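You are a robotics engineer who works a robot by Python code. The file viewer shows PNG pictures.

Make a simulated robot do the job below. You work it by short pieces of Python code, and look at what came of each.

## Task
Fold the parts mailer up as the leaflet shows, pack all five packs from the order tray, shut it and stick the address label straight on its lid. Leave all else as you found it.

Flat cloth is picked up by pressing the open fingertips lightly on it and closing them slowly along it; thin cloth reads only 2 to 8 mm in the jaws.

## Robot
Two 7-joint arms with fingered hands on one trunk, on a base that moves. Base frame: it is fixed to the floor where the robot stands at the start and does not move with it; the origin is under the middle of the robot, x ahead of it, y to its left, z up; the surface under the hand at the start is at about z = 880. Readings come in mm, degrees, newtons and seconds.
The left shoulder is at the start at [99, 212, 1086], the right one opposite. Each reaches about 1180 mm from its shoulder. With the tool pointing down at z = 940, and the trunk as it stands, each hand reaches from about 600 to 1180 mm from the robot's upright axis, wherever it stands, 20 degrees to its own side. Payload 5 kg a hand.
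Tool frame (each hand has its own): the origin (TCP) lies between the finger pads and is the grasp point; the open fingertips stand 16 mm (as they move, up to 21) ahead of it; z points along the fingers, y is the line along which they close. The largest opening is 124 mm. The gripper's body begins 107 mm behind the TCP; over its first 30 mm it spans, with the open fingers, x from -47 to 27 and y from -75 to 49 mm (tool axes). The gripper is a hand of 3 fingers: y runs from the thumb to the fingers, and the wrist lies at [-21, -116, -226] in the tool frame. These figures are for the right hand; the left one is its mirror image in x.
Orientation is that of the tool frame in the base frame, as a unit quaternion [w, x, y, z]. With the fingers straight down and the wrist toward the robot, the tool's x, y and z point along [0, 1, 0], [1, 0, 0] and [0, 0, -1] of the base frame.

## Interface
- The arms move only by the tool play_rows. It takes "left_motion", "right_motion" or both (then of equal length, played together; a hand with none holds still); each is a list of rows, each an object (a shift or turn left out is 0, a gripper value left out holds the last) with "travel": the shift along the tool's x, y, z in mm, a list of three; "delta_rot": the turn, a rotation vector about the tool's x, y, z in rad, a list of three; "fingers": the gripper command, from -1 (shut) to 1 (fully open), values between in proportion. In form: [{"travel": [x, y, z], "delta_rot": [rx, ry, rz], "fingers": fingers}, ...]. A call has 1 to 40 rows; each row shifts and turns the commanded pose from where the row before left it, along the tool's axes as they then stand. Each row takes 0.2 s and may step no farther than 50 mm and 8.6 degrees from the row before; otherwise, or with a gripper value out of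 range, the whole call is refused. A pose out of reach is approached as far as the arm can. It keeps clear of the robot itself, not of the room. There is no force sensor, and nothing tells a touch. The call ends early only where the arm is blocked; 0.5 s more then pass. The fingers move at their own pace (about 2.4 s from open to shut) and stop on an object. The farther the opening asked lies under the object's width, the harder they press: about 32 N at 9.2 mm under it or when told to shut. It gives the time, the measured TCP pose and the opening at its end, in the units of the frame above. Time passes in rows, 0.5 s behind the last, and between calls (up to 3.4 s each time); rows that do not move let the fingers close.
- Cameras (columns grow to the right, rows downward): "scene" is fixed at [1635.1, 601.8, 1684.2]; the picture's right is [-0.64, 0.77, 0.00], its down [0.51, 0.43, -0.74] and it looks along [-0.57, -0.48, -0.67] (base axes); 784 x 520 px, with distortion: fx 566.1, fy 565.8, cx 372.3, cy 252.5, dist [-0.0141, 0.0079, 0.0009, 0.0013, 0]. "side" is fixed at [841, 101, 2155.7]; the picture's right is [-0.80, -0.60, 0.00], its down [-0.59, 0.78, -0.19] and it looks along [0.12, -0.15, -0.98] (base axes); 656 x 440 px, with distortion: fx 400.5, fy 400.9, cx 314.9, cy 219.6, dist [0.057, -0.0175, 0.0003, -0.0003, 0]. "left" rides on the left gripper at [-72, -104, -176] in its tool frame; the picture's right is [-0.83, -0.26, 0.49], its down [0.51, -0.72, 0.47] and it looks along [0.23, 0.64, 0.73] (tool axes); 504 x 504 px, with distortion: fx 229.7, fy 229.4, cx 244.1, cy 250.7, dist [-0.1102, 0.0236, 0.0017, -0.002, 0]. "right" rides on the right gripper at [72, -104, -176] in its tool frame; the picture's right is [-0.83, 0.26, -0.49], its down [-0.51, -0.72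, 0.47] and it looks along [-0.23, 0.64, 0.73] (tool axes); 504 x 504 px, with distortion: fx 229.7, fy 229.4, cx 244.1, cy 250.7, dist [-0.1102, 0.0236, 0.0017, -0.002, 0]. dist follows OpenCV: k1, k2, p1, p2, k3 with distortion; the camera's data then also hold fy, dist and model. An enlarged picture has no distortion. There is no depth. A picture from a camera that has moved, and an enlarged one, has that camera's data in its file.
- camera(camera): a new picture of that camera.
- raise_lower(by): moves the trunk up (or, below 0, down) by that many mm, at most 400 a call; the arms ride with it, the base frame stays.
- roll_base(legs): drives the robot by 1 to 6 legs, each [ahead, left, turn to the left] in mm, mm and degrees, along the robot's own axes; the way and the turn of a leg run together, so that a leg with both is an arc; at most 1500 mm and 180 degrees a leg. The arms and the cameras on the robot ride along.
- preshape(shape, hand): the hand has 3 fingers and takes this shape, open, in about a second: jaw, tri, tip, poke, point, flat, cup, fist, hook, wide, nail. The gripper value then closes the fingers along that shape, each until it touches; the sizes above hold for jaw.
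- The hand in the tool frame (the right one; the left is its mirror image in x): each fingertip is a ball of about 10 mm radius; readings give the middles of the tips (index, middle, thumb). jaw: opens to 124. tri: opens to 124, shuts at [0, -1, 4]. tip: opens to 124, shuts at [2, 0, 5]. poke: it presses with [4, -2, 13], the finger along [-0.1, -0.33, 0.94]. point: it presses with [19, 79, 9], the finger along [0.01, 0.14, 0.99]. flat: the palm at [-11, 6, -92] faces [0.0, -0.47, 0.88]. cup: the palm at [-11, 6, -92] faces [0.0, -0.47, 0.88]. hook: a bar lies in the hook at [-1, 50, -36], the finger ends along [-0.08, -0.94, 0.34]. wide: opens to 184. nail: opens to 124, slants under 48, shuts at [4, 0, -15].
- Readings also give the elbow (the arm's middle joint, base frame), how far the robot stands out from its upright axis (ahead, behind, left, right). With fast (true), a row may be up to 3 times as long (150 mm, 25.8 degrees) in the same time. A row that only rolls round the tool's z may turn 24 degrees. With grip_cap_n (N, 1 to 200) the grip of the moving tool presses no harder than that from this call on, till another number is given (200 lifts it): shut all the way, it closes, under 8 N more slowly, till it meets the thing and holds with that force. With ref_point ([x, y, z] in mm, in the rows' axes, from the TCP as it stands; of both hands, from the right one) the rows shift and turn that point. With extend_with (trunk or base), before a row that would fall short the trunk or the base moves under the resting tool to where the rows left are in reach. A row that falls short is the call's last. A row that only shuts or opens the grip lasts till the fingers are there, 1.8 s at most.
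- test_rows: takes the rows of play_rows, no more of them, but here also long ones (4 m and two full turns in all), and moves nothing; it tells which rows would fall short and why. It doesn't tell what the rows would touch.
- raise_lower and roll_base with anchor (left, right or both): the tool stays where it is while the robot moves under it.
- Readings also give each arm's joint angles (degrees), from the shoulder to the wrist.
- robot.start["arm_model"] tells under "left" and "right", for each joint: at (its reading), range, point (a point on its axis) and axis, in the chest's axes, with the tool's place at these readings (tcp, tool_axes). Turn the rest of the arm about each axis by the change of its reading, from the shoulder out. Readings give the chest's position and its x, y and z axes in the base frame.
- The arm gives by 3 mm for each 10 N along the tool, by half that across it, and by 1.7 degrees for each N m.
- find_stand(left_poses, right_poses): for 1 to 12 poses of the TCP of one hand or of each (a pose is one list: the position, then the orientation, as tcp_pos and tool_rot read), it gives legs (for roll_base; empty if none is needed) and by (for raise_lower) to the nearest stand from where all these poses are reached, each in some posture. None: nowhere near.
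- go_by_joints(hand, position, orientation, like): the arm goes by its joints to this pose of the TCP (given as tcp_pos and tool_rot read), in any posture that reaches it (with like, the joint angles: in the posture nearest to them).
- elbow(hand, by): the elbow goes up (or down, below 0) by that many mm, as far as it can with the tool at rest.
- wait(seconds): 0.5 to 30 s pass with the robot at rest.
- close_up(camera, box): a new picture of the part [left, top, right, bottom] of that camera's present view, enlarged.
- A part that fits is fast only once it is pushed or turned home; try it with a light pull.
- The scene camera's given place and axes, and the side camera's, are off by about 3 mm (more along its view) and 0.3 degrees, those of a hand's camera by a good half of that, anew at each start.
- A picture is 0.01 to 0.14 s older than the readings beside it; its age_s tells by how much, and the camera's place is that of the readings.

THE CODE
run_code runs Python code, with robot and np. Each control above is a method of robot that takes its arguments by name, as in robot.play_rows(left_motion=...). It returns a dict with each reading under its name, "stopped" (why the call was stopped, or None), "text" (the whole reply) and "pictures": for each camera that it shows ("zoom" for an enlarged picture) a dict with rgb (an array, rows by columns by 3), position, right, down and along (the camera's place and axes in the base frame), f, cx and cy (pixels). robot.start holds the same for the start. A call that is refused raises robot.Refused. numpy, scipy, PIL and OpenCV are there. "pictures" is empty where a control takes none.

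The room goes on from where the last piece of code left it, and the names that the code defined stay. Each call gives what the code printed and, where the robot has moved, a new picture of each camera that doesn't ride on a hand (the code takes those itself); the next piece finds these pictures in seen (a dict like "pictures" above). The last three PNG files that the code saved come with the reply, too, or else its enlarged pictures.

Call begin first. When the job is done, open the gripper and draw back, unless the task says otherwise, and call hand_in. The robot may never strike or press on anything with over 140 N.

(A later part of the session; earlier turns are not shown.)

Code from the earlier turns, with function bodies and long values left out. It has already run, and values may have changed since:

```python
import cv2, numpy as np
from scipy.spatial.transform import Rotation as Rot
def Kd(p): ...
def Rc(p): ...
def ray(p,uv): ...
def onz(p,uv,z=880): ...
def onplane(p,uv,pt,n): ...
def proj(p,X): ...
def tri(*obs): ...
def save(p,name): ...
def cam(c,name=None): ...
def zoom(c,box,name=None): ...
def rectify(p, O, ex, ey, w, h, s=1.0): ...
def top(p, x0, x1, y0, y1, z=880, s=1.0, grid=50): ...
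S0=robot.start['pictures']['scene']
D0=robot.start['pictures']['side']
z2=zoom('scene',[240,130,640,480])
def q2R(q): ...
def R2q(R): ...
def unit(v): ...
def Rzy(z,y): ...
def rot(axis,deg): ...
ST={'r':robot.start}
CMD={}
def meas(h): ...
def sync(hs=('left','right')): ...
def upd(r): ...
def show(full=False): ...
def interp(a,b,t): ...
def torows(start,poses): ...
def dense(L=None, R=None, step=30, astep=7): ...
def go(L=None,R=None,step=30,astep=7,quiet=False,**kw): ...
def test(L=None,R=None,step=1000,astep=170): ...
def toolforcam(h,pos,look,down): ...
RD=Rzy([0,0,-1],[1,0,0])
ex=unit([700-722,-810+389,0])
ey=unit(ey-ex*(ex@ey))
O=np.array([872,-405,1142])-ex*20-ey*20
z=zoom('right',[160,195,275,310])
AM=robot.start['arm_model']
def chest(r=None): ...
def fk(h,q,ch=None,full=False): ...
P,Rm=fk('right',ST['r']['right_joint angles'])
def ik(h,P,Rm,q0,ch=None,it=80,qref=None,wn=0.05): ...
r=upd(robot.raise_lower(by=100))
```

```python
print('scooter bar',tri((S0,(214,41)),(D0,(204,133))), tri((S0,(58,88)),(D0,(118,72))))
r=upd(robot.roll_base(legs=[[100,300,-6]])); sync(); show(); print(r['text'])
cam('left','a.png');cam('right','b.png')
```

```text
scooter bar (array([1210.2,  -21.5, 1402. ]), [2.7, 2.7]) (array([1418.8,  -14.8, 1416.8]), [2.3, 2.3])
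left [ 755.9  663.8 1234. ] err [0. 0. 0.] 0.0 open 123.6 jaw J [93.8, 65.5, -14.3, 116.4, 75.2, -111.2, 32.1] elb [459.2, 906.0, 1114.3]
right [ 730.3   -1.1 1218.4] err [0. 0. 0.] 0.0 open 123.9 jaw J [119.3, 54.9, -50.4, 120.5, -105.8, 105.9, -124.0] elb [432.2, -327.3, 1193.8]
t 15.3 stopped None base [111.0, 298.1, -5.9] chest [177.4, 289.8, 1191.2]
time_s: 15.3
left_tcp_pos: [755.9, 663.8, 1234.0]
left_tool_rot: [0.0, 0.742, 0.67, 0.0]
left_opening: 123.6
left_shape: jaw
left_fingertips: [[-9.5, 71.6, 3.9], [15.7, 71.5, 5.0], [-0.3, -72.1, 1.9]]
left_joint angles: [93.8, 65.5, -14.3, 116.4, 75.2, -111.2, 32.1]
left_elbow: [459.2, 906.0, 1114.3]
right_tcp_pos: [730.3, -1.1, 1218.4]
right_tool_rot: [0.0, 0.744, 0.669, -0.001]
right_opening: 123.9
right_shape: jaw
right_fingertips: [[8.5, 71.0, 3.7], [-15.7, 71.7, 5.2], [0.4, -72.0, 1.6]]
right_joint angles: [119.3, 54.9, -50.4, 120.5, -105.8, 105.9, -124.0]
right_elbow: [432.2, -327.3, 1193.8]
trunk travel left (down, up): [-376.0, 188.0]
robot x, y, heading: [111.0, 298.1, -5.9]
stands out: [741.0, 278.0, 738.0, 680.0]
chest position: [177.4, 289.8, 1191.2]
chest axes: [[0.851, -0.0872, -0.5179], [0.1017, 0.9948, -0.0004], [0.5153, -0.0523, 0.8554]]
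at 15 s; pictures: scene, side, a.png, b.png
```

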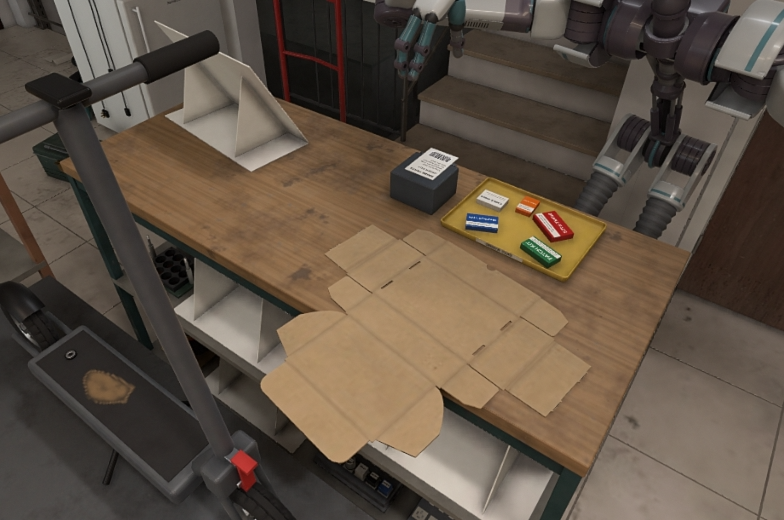

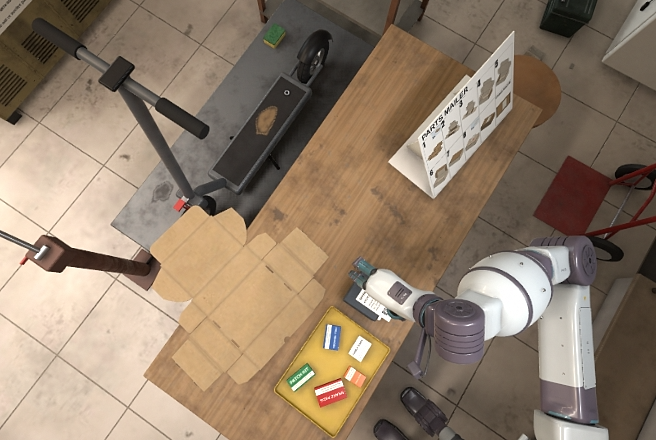

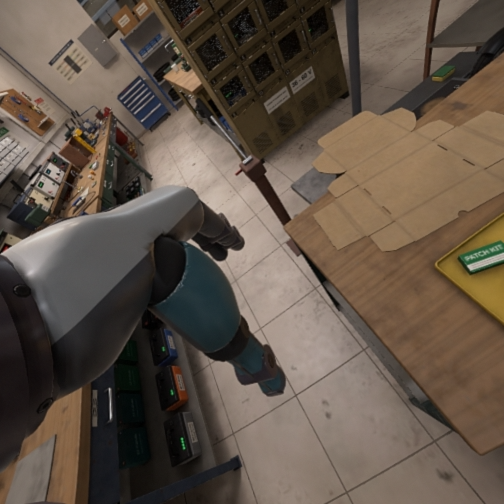

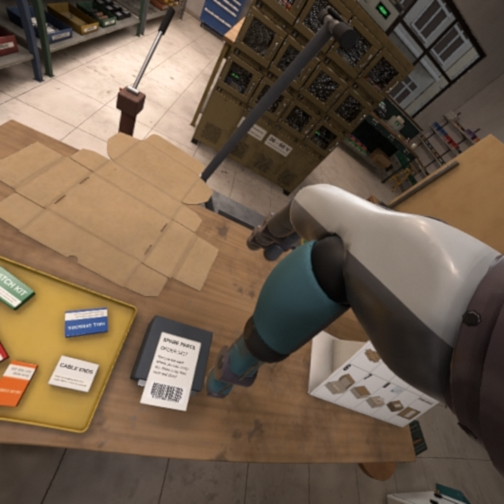

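```python
RB=rot([0,0,1],-5.8)@RD
go(L=[([860,500,1200],RB),([930,420,1060],RB)],R=[([830,20,1200],RB),([900,60,1060],RB)])
pl=cam('left','a.png');pr=cam('right','b.png')
zs=zoom('scene',[300,20,660,300],'c.png')
```

```text
left [ 931.3  418.9 1059.6] err [ 1.3 -1.1 -0.4] 0.0 open 123.6 jaw J [103.3, 45.4, -52.9, 105.8, 54.2, -92.5, 47.3] elb [592.2, 781.8, 1093.2]
right [ 901.7   60.  1061.3] err [1.7 0.  1.3] 0.3 open 123.9 jaw J [112.4, 43.1, -65.4, 104.5, -123.3, 89.1, -125.4] elb [510.3, -264.4, 1139.9]
t 19.0 stopped None base [111.1, 298.1, -5.9] chest [176.9, 289.4, 1191.1]
at 19 s; pictures: scene, side, a.png, b.png, c.png
```

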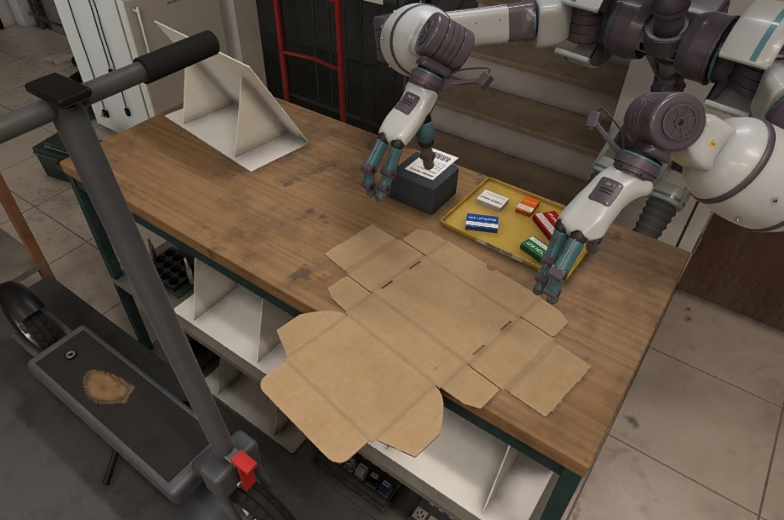

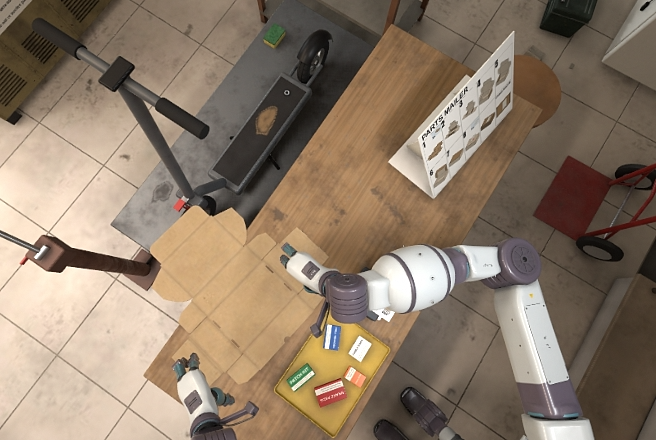

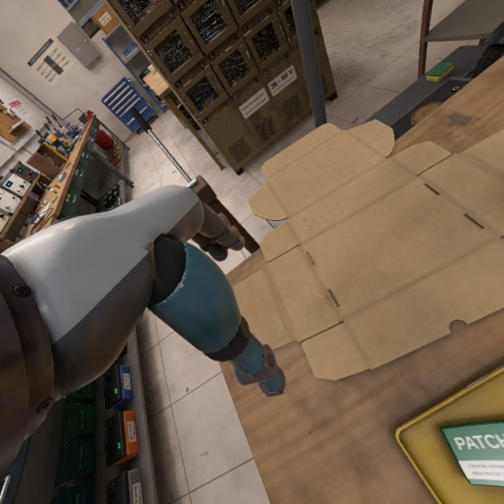

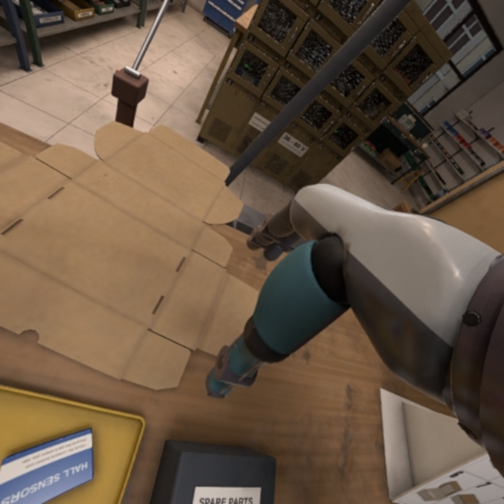

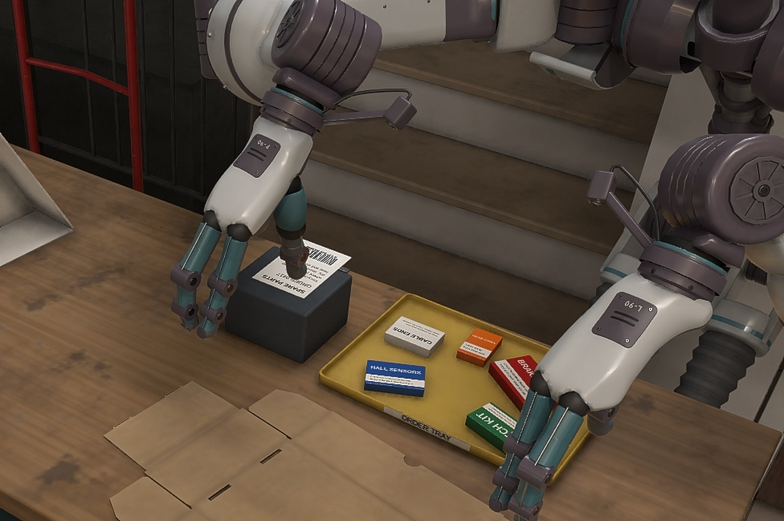

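```python
zl=zoom('left',[230,110,504,390]);zr=zoom('right',[0,115,275,395])
def gray(im): return cv2.cvtColor(im,cv2.COLOR_RGB2GRAY).astype(np.float32)
def hp(im): g=gray(im); g=np.log(g+5); return cv2.GaussianBlur(g,(0,0),1)-cv2.GaussianBlur(g,(0,0),6)
for zz in (878,881,884,887,890):
    ims={n:hp(top(p,880,1070,100,370,z=zz,s=2,grid=0)) for n,p in (('zl',zl),('zr',zr),('side',globals().get('zside0',None) or D0),('scene',z2))}
    o=[]
    for n in ('zr','side','scene'):
        t=ims['zl'][30:-30,30:-30]; m=cv2.matchTemplate(ims[n],t,cv2.TM_CCOEFF_NORMED); _,mx,_,l=cv2.minMaxLoc(m)
        o.append((n,'dx',-(l[1]-30)/2,'dy',-(l[0]-30)/2,round(mx,2)))
    print(zz,o)
save(top(zl,800,1360,-60,530,z=884,s=1.8),'a.png');save(top(zr,800,1360,-60,530,z=884,s=1.8),'b.png')
```

```text
878 [('zr', 'dx', -0.5, 'dy', 1.0, 0.34), ('side', 'dx', 1.0, 'dy', 5.5, 0.71), ('scene', 'dx', -12.5, 'dy', 2.0, 0.89)]
881 [('zr', 'dx', -0.5, 'dy', -1.0, 0.33), ('side', 'dx', 2.0, 'dy', 4.5, 0.66), ('scene', 'dx', -8.5, 'dy', 2.0, 0.75)]
884 [('zr', 'dx', -0.5, 'dy', -3.0, 0.33), ('side', 'dx', 3.0, 'dy', 2.5, 0.49), ('scene', 'dx', -4.5, 'dy', 1.5, 0.6)]
887 [('zr', 'dx', -0.5, 'dy', -5.0, 0.33), ('side', 'dx', 4.0, 'dy', -0.5, 0.39), ('scene', 'dx', -0.5, 'dy', 1.0, 0.52)]
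890 [('zr', 'dx', -0.5, 'dy', -7.0, 0.35), ('side', 'dx', 5.0, 'dy', -3.0, 0.44), ('scene', 'dx', 3.0, 'dy', 0.5, 0.55)]
at 19 s; pictures: a.png, b.png
```

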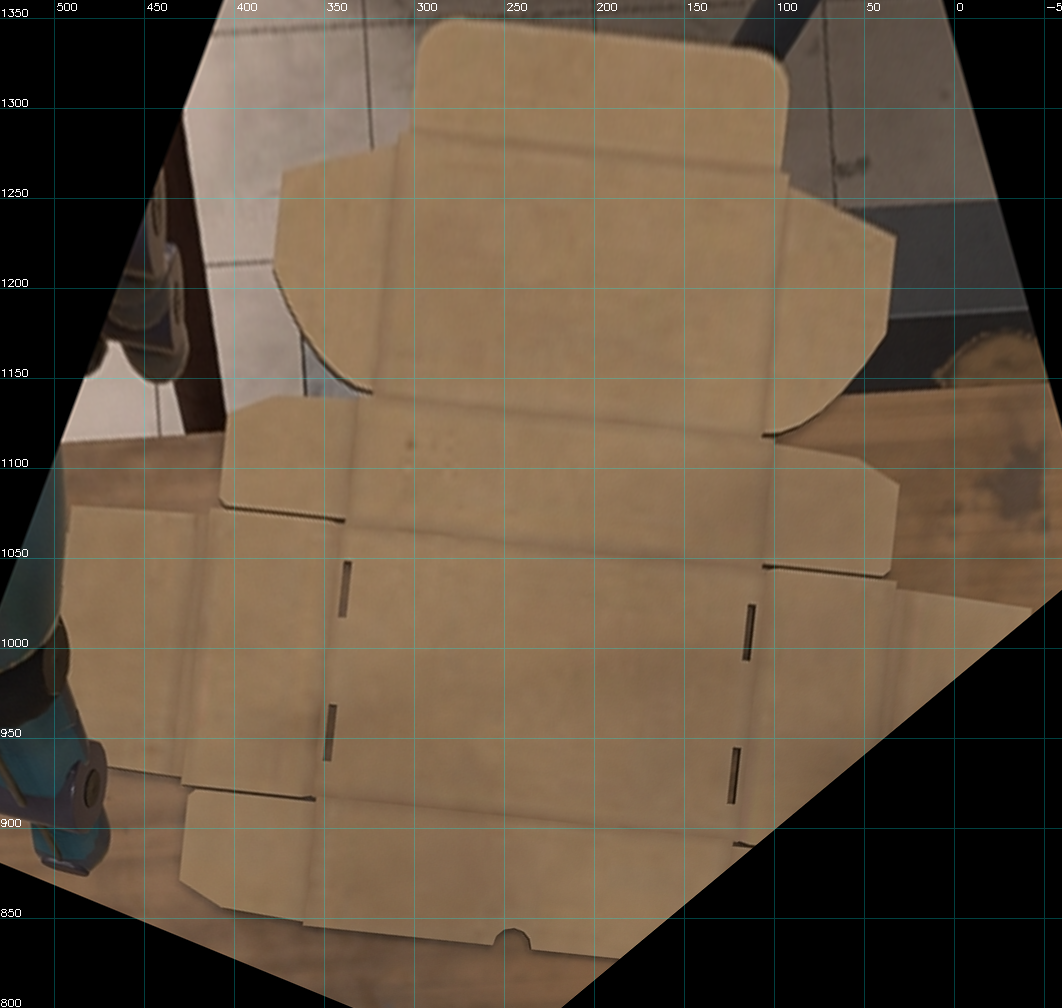

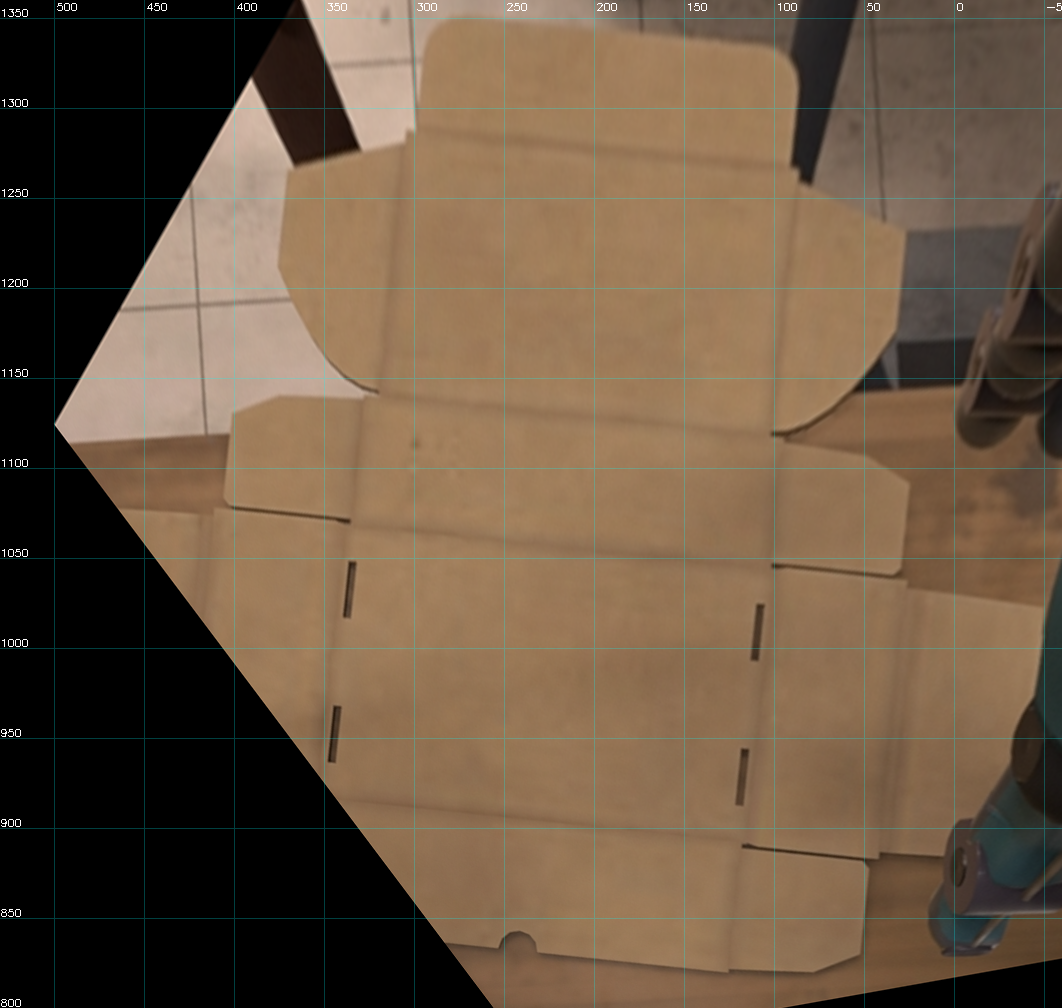

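```python
class Fr:
    def __init__(s,x,y,a,z=880): s.set(x,y,a,z)
    def set(s,x,y,a,z=880): s.o=np.array([x,y,z],float); s.a=a; s.R=rot([0,0,1],a)
    def w(s,*p): p=np.array(p[0] if len(p)==1 else p,float); return s.o+p@s.R.T
    def b(s,P): return (np.array(P,float)-s.o)@s.R
    def d(s,*v): v=np.array(v[0] if len(v)==1 else v,float); return s.R@v
B=Fr(981,229,-6.0)
def btop(p,u0,u1,v0,v1,w=2,s=1.5,grid=25):
    im=rectify(p,B.w(u1,v1,w),B.d(0,-1,0),B.d(-1,0,0),v1-v0,u1-u0,s).copy()
    if grid:
        ov=im.copy()
        us=range(int(np.ceil(u0/grid))*grid,int(u1)+1,grid);vs=range(int(np.ceil(v0/grid))*grid,int(v1)+1,grid)
        for x in us: j=int(round((u1-x)*s)); cv2.line(ov,(0,j),(im.shape[1],j),(0,255,255),1)
        for y in vs: i=int(round((v1-y)*s)); cv2.line(ov,(i,0),(i,im.shape[0]),(0,255,255),1)
        im=cv2.addWeighted(im,0.8,ov,0.2,0)
        for x in us: j=int((u1-x)*s); cv2.putText(im,str(x),(0,j-2),0,0.35,(255,255,255),1)
        for y in vs: i=int((v1-y)*s); cv2.putText(im,str(y),(i+2,10),0,0.35,(255,255,255),1)
    return im
save(btop(z2,-175,385,-290,290,w=7,s=2),'a.png')
r=upd(robot.preshape(shape='nail',hand='right'));print(r['right_fingertips'],r['right_opening'])
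go(R=[([950,130,1060],rot([0,0,1],45)@RB,-0.55),(None,None,-0.55)]);print(ST['r']['right_fingertips'])
P=meas('right')[0]
def zoomat(c,P,half,name=None,p=None):
    p=p or cam(c); uv=proj(p,P)[0]; d=np.linalg.norm(np.array(P)-p['position']); hw=half*p['f']/d
    H,W=p['rgb'].shape[:2]; hh=hw; hw=hw*W/H
    hw=min(hw,W/2);hh=min(hh,H/2)
    x=np.clip(uv[0],hw,W-hw);y=np.clip(uv[1],hh,H-hh)
    return zoom(c,[x-hw,y-hh,x+hw,y+hh],name)
zoomat('scene',P+[0,0,50],100,'b.png');zoomat('right',P,50,'c.png')
```

```text
[[-0.4, 70.4, 3.0], [-13.0, -4.1, -54.2], [0.4, -72.0, 1.6]] 116.3
left [ 931.8  419.  1059.5] err [ 1.8 -1.  -0.5] 0.0 open 123.6 jaw J [104.4, 45.6, -53.5, 105.8, 54.8, -92.5, 47.5] elb [594.2, 781.1, 1093.4]
right [ 948.7  129.4 1059.6] err [-1.3 -0.6 -0.4] 1.7 open 29.0 nail J [124.6, 39.3, -81.6, 89.5, -92.7, 63.5, -172.2] elb [536.7, -238.8, 1204.4]
t 24.1 stopped None base [111.0, 298.2, -5.9] chest [178.6, 288.7, 1188.1]
[[5.1, 21.2, -14.8], [-12.7, -4.5, -58.3], [3.1, -25.7, -16.3]]
at 24 s; pictures: scene, side, a.png, b.png, c.png
```

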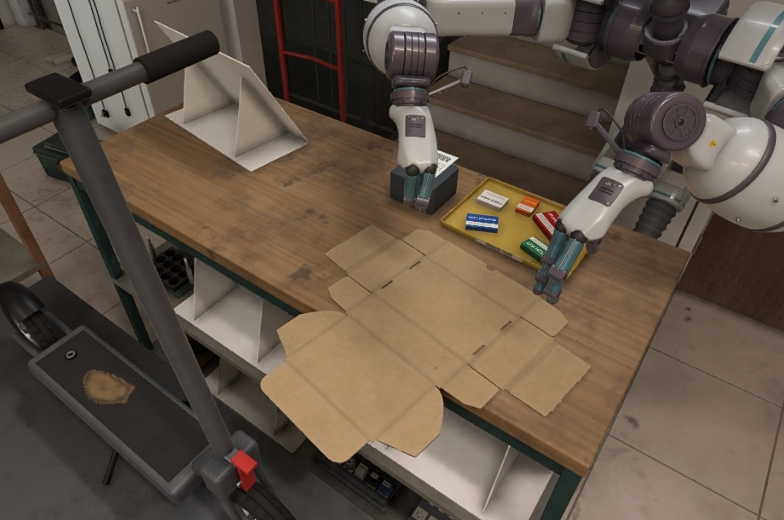

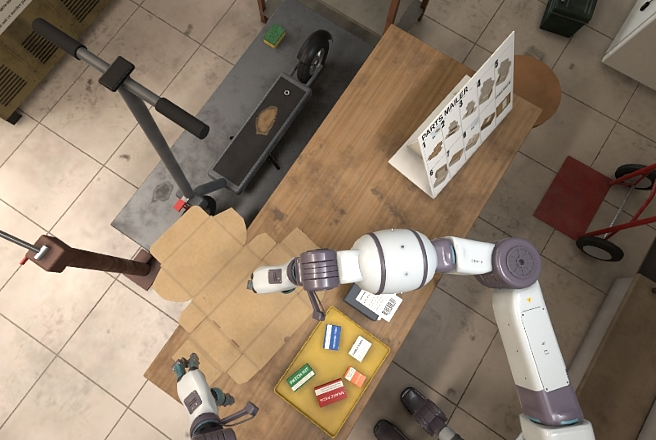

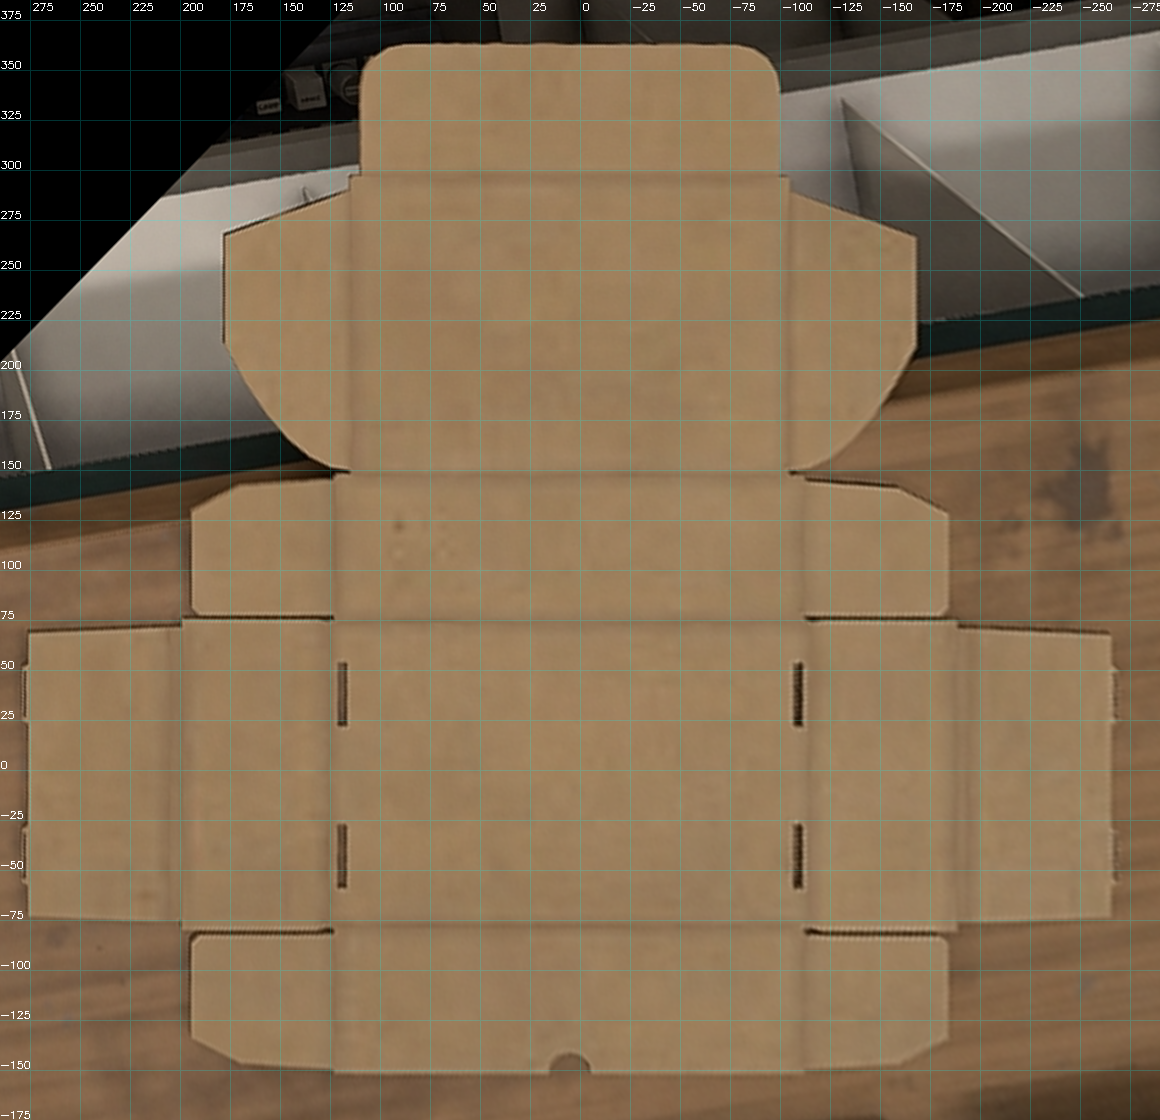

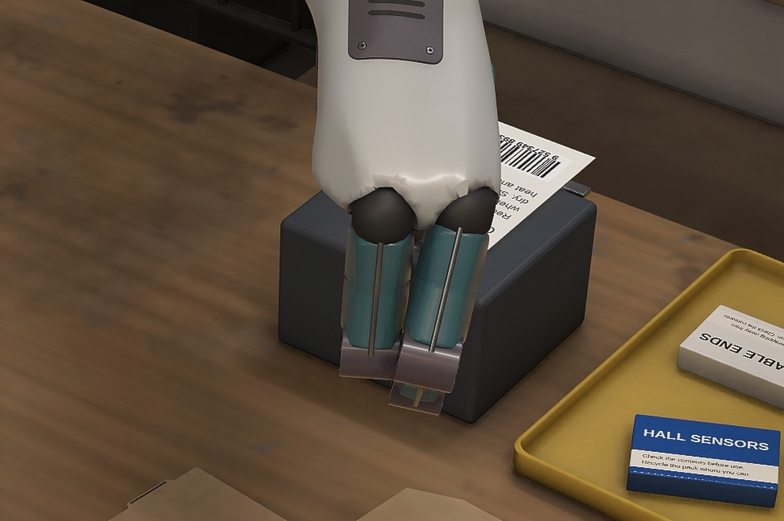

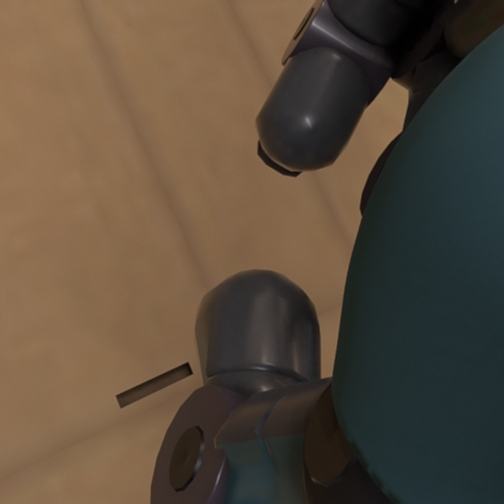

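```python
go(R=[([950,120,1060],RB)],quiet=True)
for h,q0 in (('right',ST['r']['right_joint angles']),('right',[104,45,-53,105,55,-92,47])):
    print(ik(h,np.array([900,60,1060.]),RB,q0))
Rl=rot([0,0,1],-70)@RB
Rl=rot(Rl[:,0],-25)@Rl
print(np.round(Rl,2)*100)
test(L=([930,330,1080],Rl))
```

```text
(array([ 130.1,   46.3,  -87. ,  104.7, -113.9,   78.1, -119.6]), np.float64(3.4314866440460516e-13), array([ 492.2, -278.6, 1224.9]))
(array([122.1,  45.5, -76.5, 104.7,  62.3, -83.5,  57.7]), np.float64(5.808306392053308e-13), array([ 500.4, -275. , 1182.2]))
[[ 97.  22.  10.]
 [ 25. -88. -41.]
 [  0.  42. -91.]]
every row is in reach
left fingertips at the last pose, as now bent (base frame): [[938.0, 262.0, 1107.0], [963.0, 267.0, 1107.0], [915.0, 391.0, 1048.0]]
at 27 s; pictures: scene, side
```

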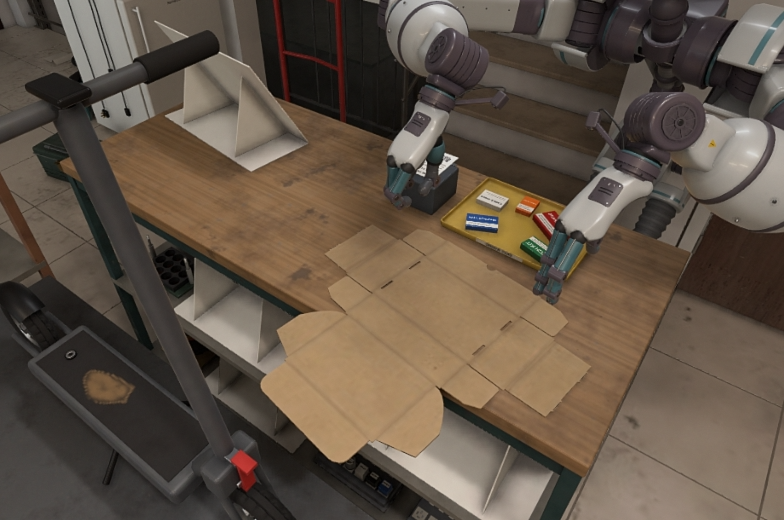

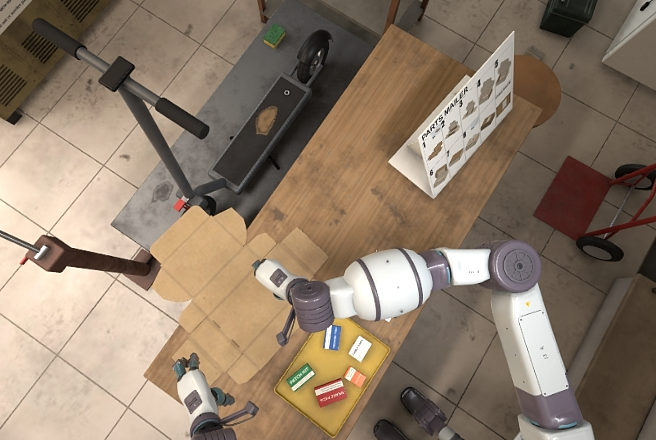

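```python
go(R=[([820,-20,1180],RB)],L=[([930,450,1100],RB)],quiet=True)
def byj(h,P,Rm,like=None):
    try:
        kw={} if like is None else {'like':[float(x) for x in like]}
        r=upd(robot.go_by_joints(hand=h,position=[float(x) for x in P],orientation=R2q(Rm),**kw)); CMD[h]=(np.array(P,float),Rm); show(); return True
    except robot.Refused as e:
        print('REFUSED',e); return False
q,e,el=ik('right',np.array([820,-20,1180.]),RB,[104,45,-53,105,55,-92,47]);print(q,e,el)
byj('right',[820,-20,1180],RB,q)
```

```text
[129.7  56.2 -72.3 110.4  73.4 -89.4  51.8] 3.930357610001597e-13 [ 422.6 -328.6 1236.9]
left [ 930.4  449.9 1101.1] err [ 0.4 -0.1  1.1] 0.0 open 123.6 jaw J [106.4, 47.6, -51.7, 104.9, 57.9, -93.9, 44.7] elb [584.6, 795.1, 1115.8]
right [ 820.   -20.9 1181.3] err [ 0.  -0.9  1.3] 0.2 open 28.7 nail J [126.7, 55.5, -68.3, 110.4, 72.2, -91.4, 51.3] elb [428.4, -327.5, 1225.1]
t 35.9 stopped None base [111.0, 298.1, -5.9] chest [178.8, 288.6, 1191.2]
at 36 s; pictures: scene, side
```

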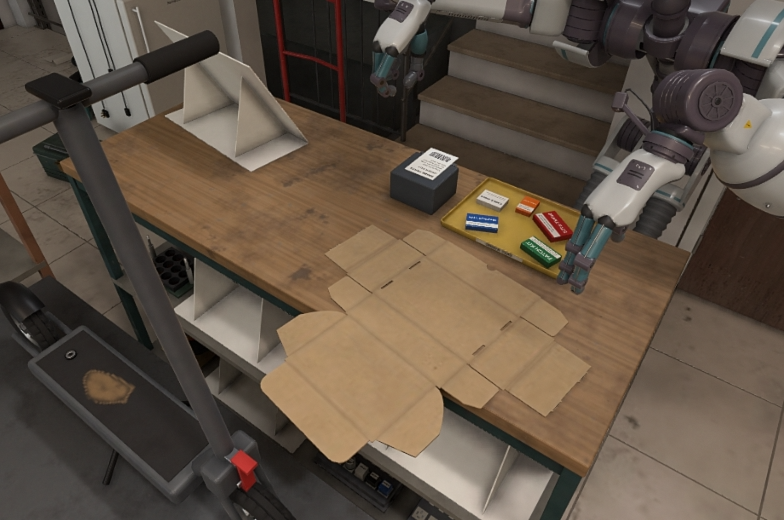

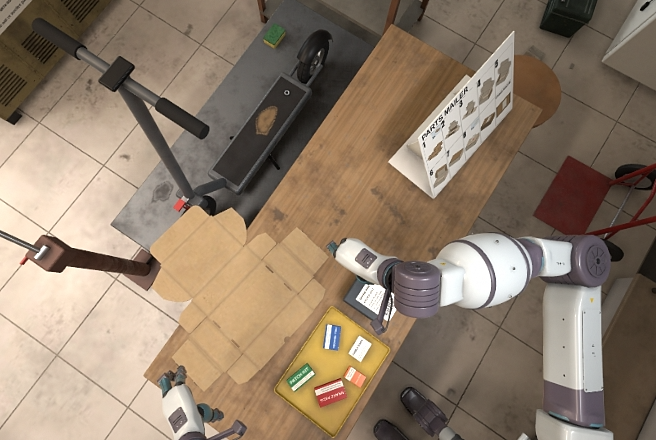

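```python
P=np.array([950,120,1120.]);xx=unit(S0['position']-P);yy=unit(np.cross(xx,[0,0,1]));Rs=np.array([xx,yy,np.cross(xx,yy)]).T
print(np.round(Rs,2)*100)
go(R=[(P,Rs)],L=[([900,520,1100],RB)])
def handview(h='right',half=150,s=2.0,c='scene',cz=-70,cy=0,label=''):
    P,Rm=meas(h); z=zoomat(c,P+Rm@[0,cy,cz],half*1.15,p=S0)
    im=rectify(z,P+Rm@[0,cy-half,cz-half],Rm[:,1],Rm[:,2],2*half,2*half,s).copy()
    ov=im.copy();g=25 if half>70 else 10
    for k in range(-300,301,g):
        i=int((k-cy+half)*s);j=int((k-cz+half)*s)
        cv2.line(ov,(i,0),(i,2000),(0,255,255),1);cv2.line(ov,(0,j),(2000,j),(0,255,255),1)
    im=cv2.addWeighted(im,0.85,ov,0.15,0)
    for k in range(-300,301,g*2):
        i=int((k-cy+half)*s);j=int((k-cz+half)*s)
        cv2.putText(im,str(k),(i,10),0,0.35,(255,255,255),1);cv2.putText(im,str(k),(0,j),0,0.35,(255,255,255),1)
    for t in ST['r'][h+'_fingertips']:
        cv2.circle(im,(int((t[1]-cy+half)*s),int((t[2]-cz+half)*s)),int(10*s),(255,0,0),1)
    cv2.putText(im,label,(20,30),0,0.6,(255,255,0),2)
    return im
def grip(h,f,n=1,**kw):
    r=upd(robot.play_rows(**{h+'_motion':[{'fingers':float(f)}]*n},**kw)); return r
def shape(h,s):
    r=upd(robot.preshape(shape=s,hand=h)); return r
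a=handview(half=60,s=7,cz=-25,label='nail'); save(a,'a.png')
ims=[handview(label='nail28')]
for sname in ('poke','point','hook','flat','wide'):
    r=shape('right',sname); print(sname,r['right_fingertips'],r['right_opening']); ims.append(handview(label=sname))
save(np.vstack([np.hstack(ims[:3]),np.hstack(ims[3:])]),'b.png')
```

```text
[[ 68.  58.  46.]
 [ 48. -82.  32.]
 [ 56.   0. -83.]]
left [ 901.8  520.  1101.6] err [1.8 0.  1.6] 0.0 open 123.6 jaw J [103.6, 56.1, -47.6, 109.1, 62.1, -92.5, 41.5] elb [536.8, 849.3, 1111.7]
right [ 951.   121.  1118.5] err [ 1.   1.  -1.5] 0.3 open 28.7 nail J [118.0, 37.7, -71.4, 107.0, 44.0, -94.9, 120.1] elb [541.0, -230.4, 1165.5]
t 38.8 stopped None base [111.0, 298.1, -5.9] chest [177.7, 288.4, 1187.7]
poke [[3.9, 6.2, 4.5], [-13.1, -4.2, -51.3], [14.7, -0.9, -44.6]] 0.0
point [[19.6, 76.4, 1.9], [-13.7, -9.0, -66.6], [24.9, 41.0, -33.3]] 0.0
hook [[12.1, 44.0, -17.3], [-13.7, 48.8, -10.3], [61.0, 61.2, -51.9]] 39.9
flat [[16.1, 114.5, -25.1], [-15.5, 128.4, -22.1], [53.6, 67.7, -57.7]] 119.2
wide [[8.1, 100.5, -19.4], [-15.7, 104.6, -17.9], [13.3, -88.5, -8.3]] 153.2
at 45 s; pictures: scene, side, a.png, b.png
```

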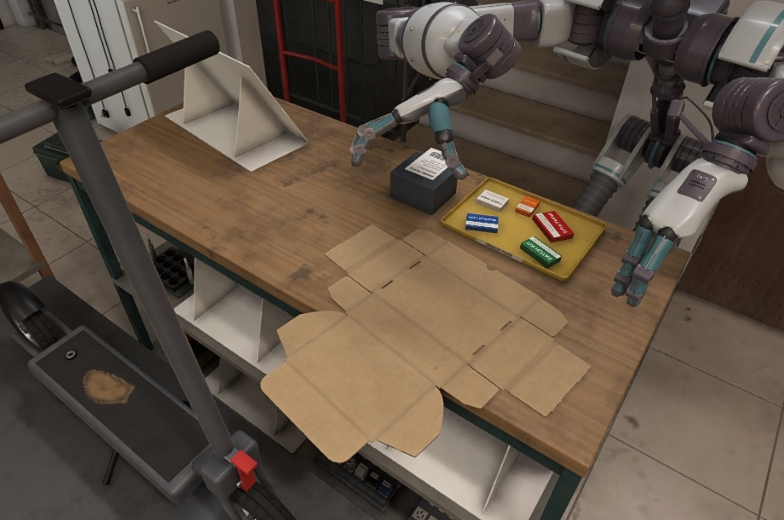

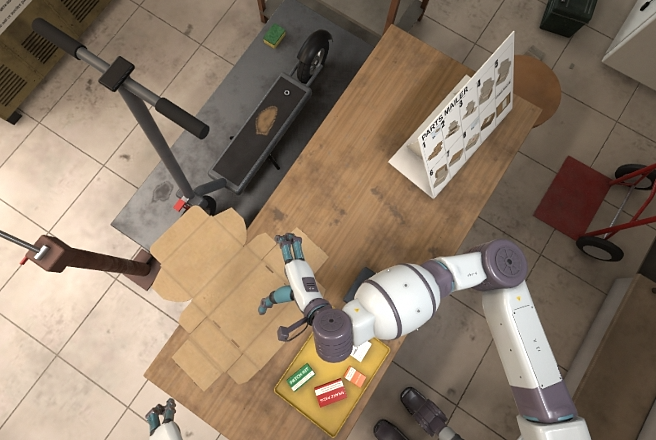

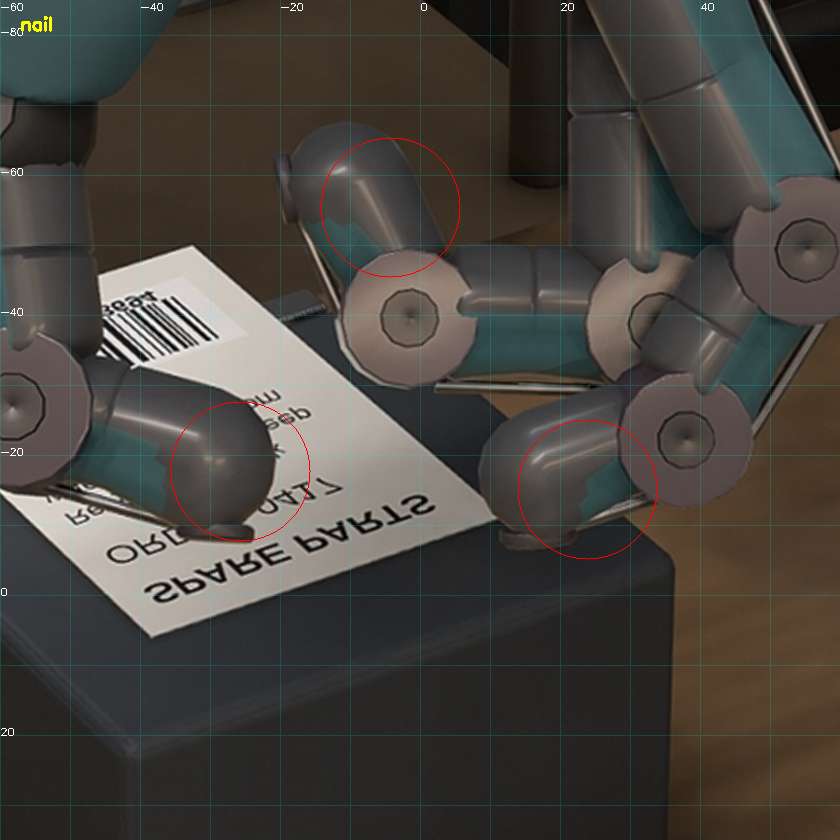

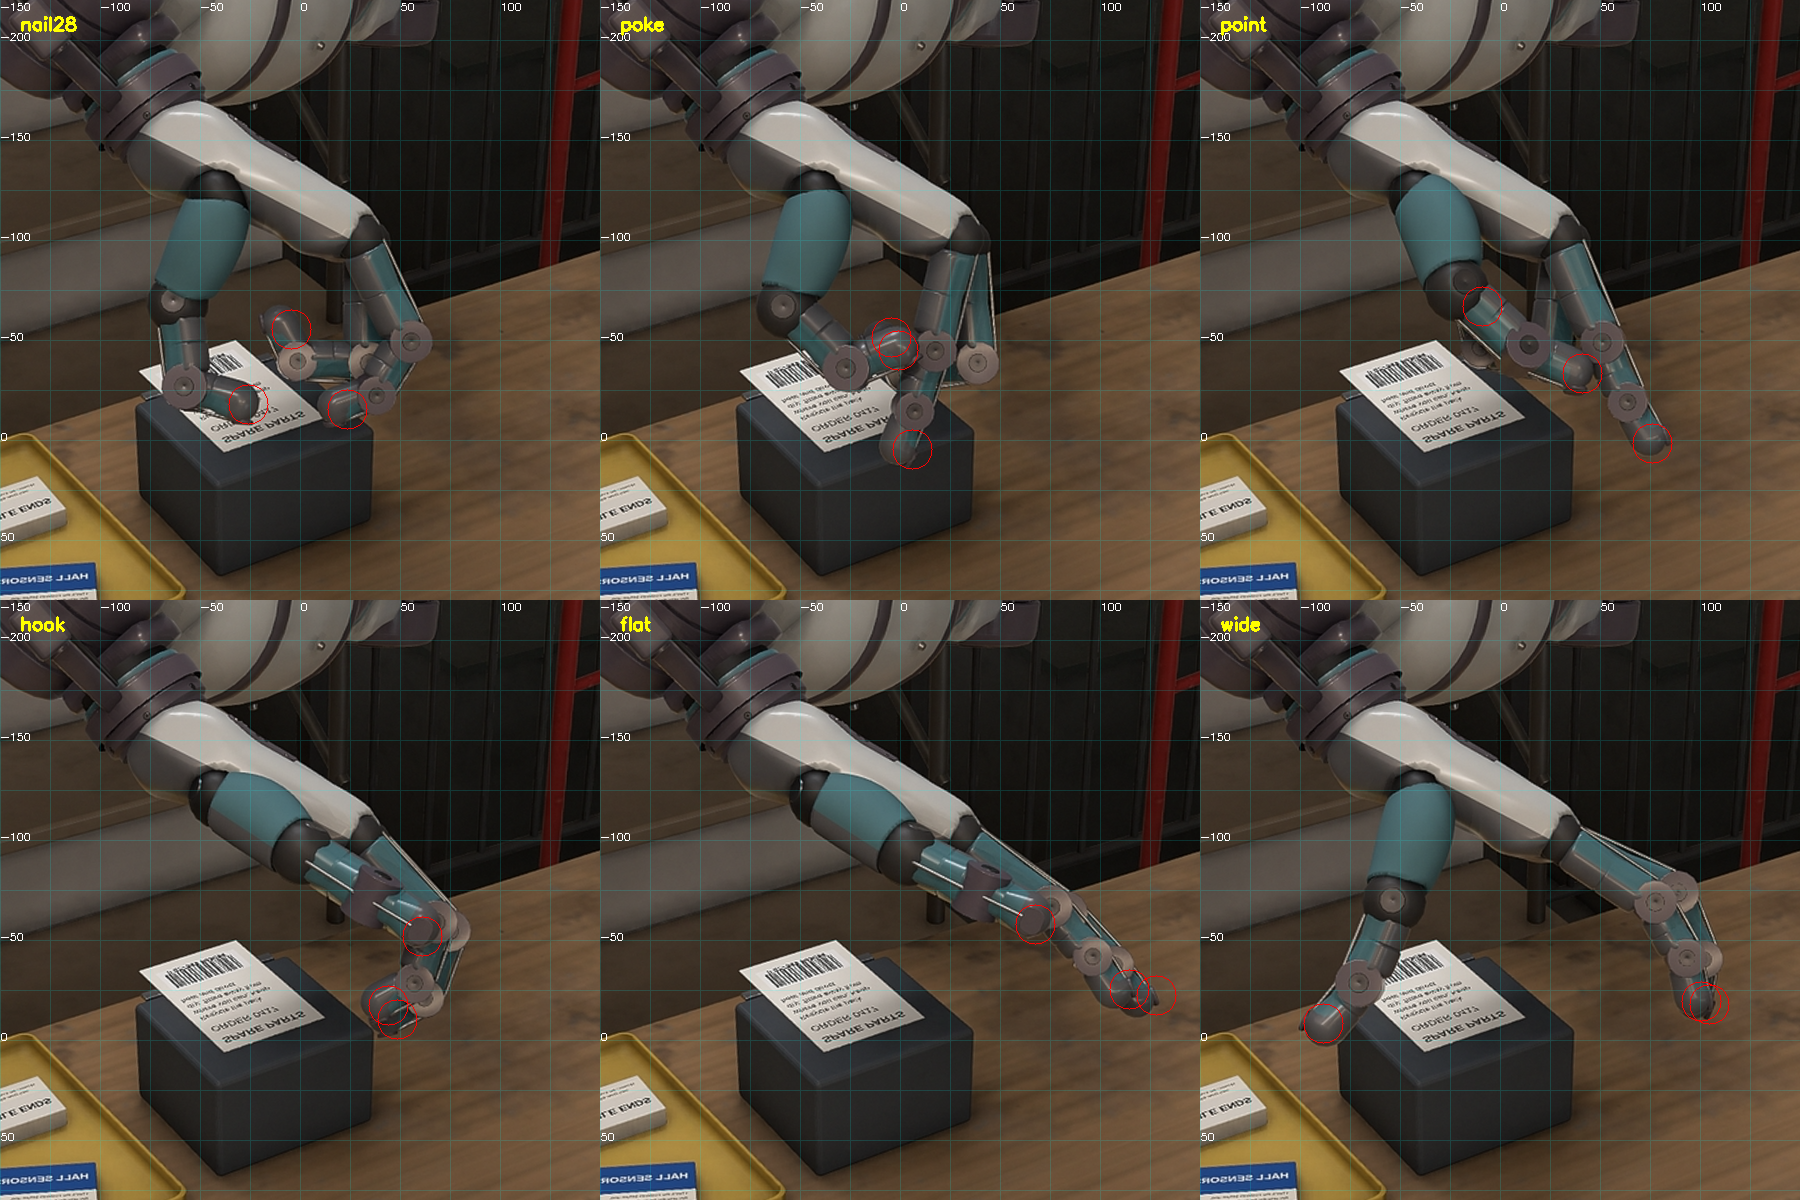

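```python
ims=[]
def settle(t=0.5): return upd(robot.wait(seconds=t))
for sname,f in (('wide',1),('jaw',1),('jaw',-0.3),('jaw',-1),('tip',-0.5),('fist',None)):
    if ST['r']['right_shape']!=sname: shape('right',sname)
    if f is not None: grip('right',f)
    r=settle(1)
    print(sname,f,r['right_fingertips'],r['right_opening']); ims.append(handview(label=sname+str(f)))
save(np.vstack([np.hstack(ims[:3]),np.hstack(ims[3:])]),'b.png')
```

```text
wide 1 [[8.1, 100.5, -19.4], [-15.0, 101.9, -18.2], [-2.1, -102.2, -18.8]] 183.0
jaw 1 [[7.6, 69.8, 4.1], [-15.0, 71.6, 5.0], [0.2, -72.4, 2.3]] 117.8
jaw -0.3 [[8.7, 30.9, 4.4], [-15.1, 31.1, 4.8], [0.2, -31.3, 3.3]] 41.7
jaw -1 [[9.7, 5.6, 4.2], [-14.7, 3.4, 3.1], [-0.9, -4.3, 1.7]] 0.1
tip -0.5 [[1.2, 24.9, 5.0], [-12.6, -4.4, -56.9], [-0.3, -25.7, 3.4]] 33.9
fist None [[8.5, -6.0, -68.4], [-14.1, -9.5, -69.5], [26.6, 20.8, -22.9]] 0.0
at 63 s; pictures: scene, side, b.png
```

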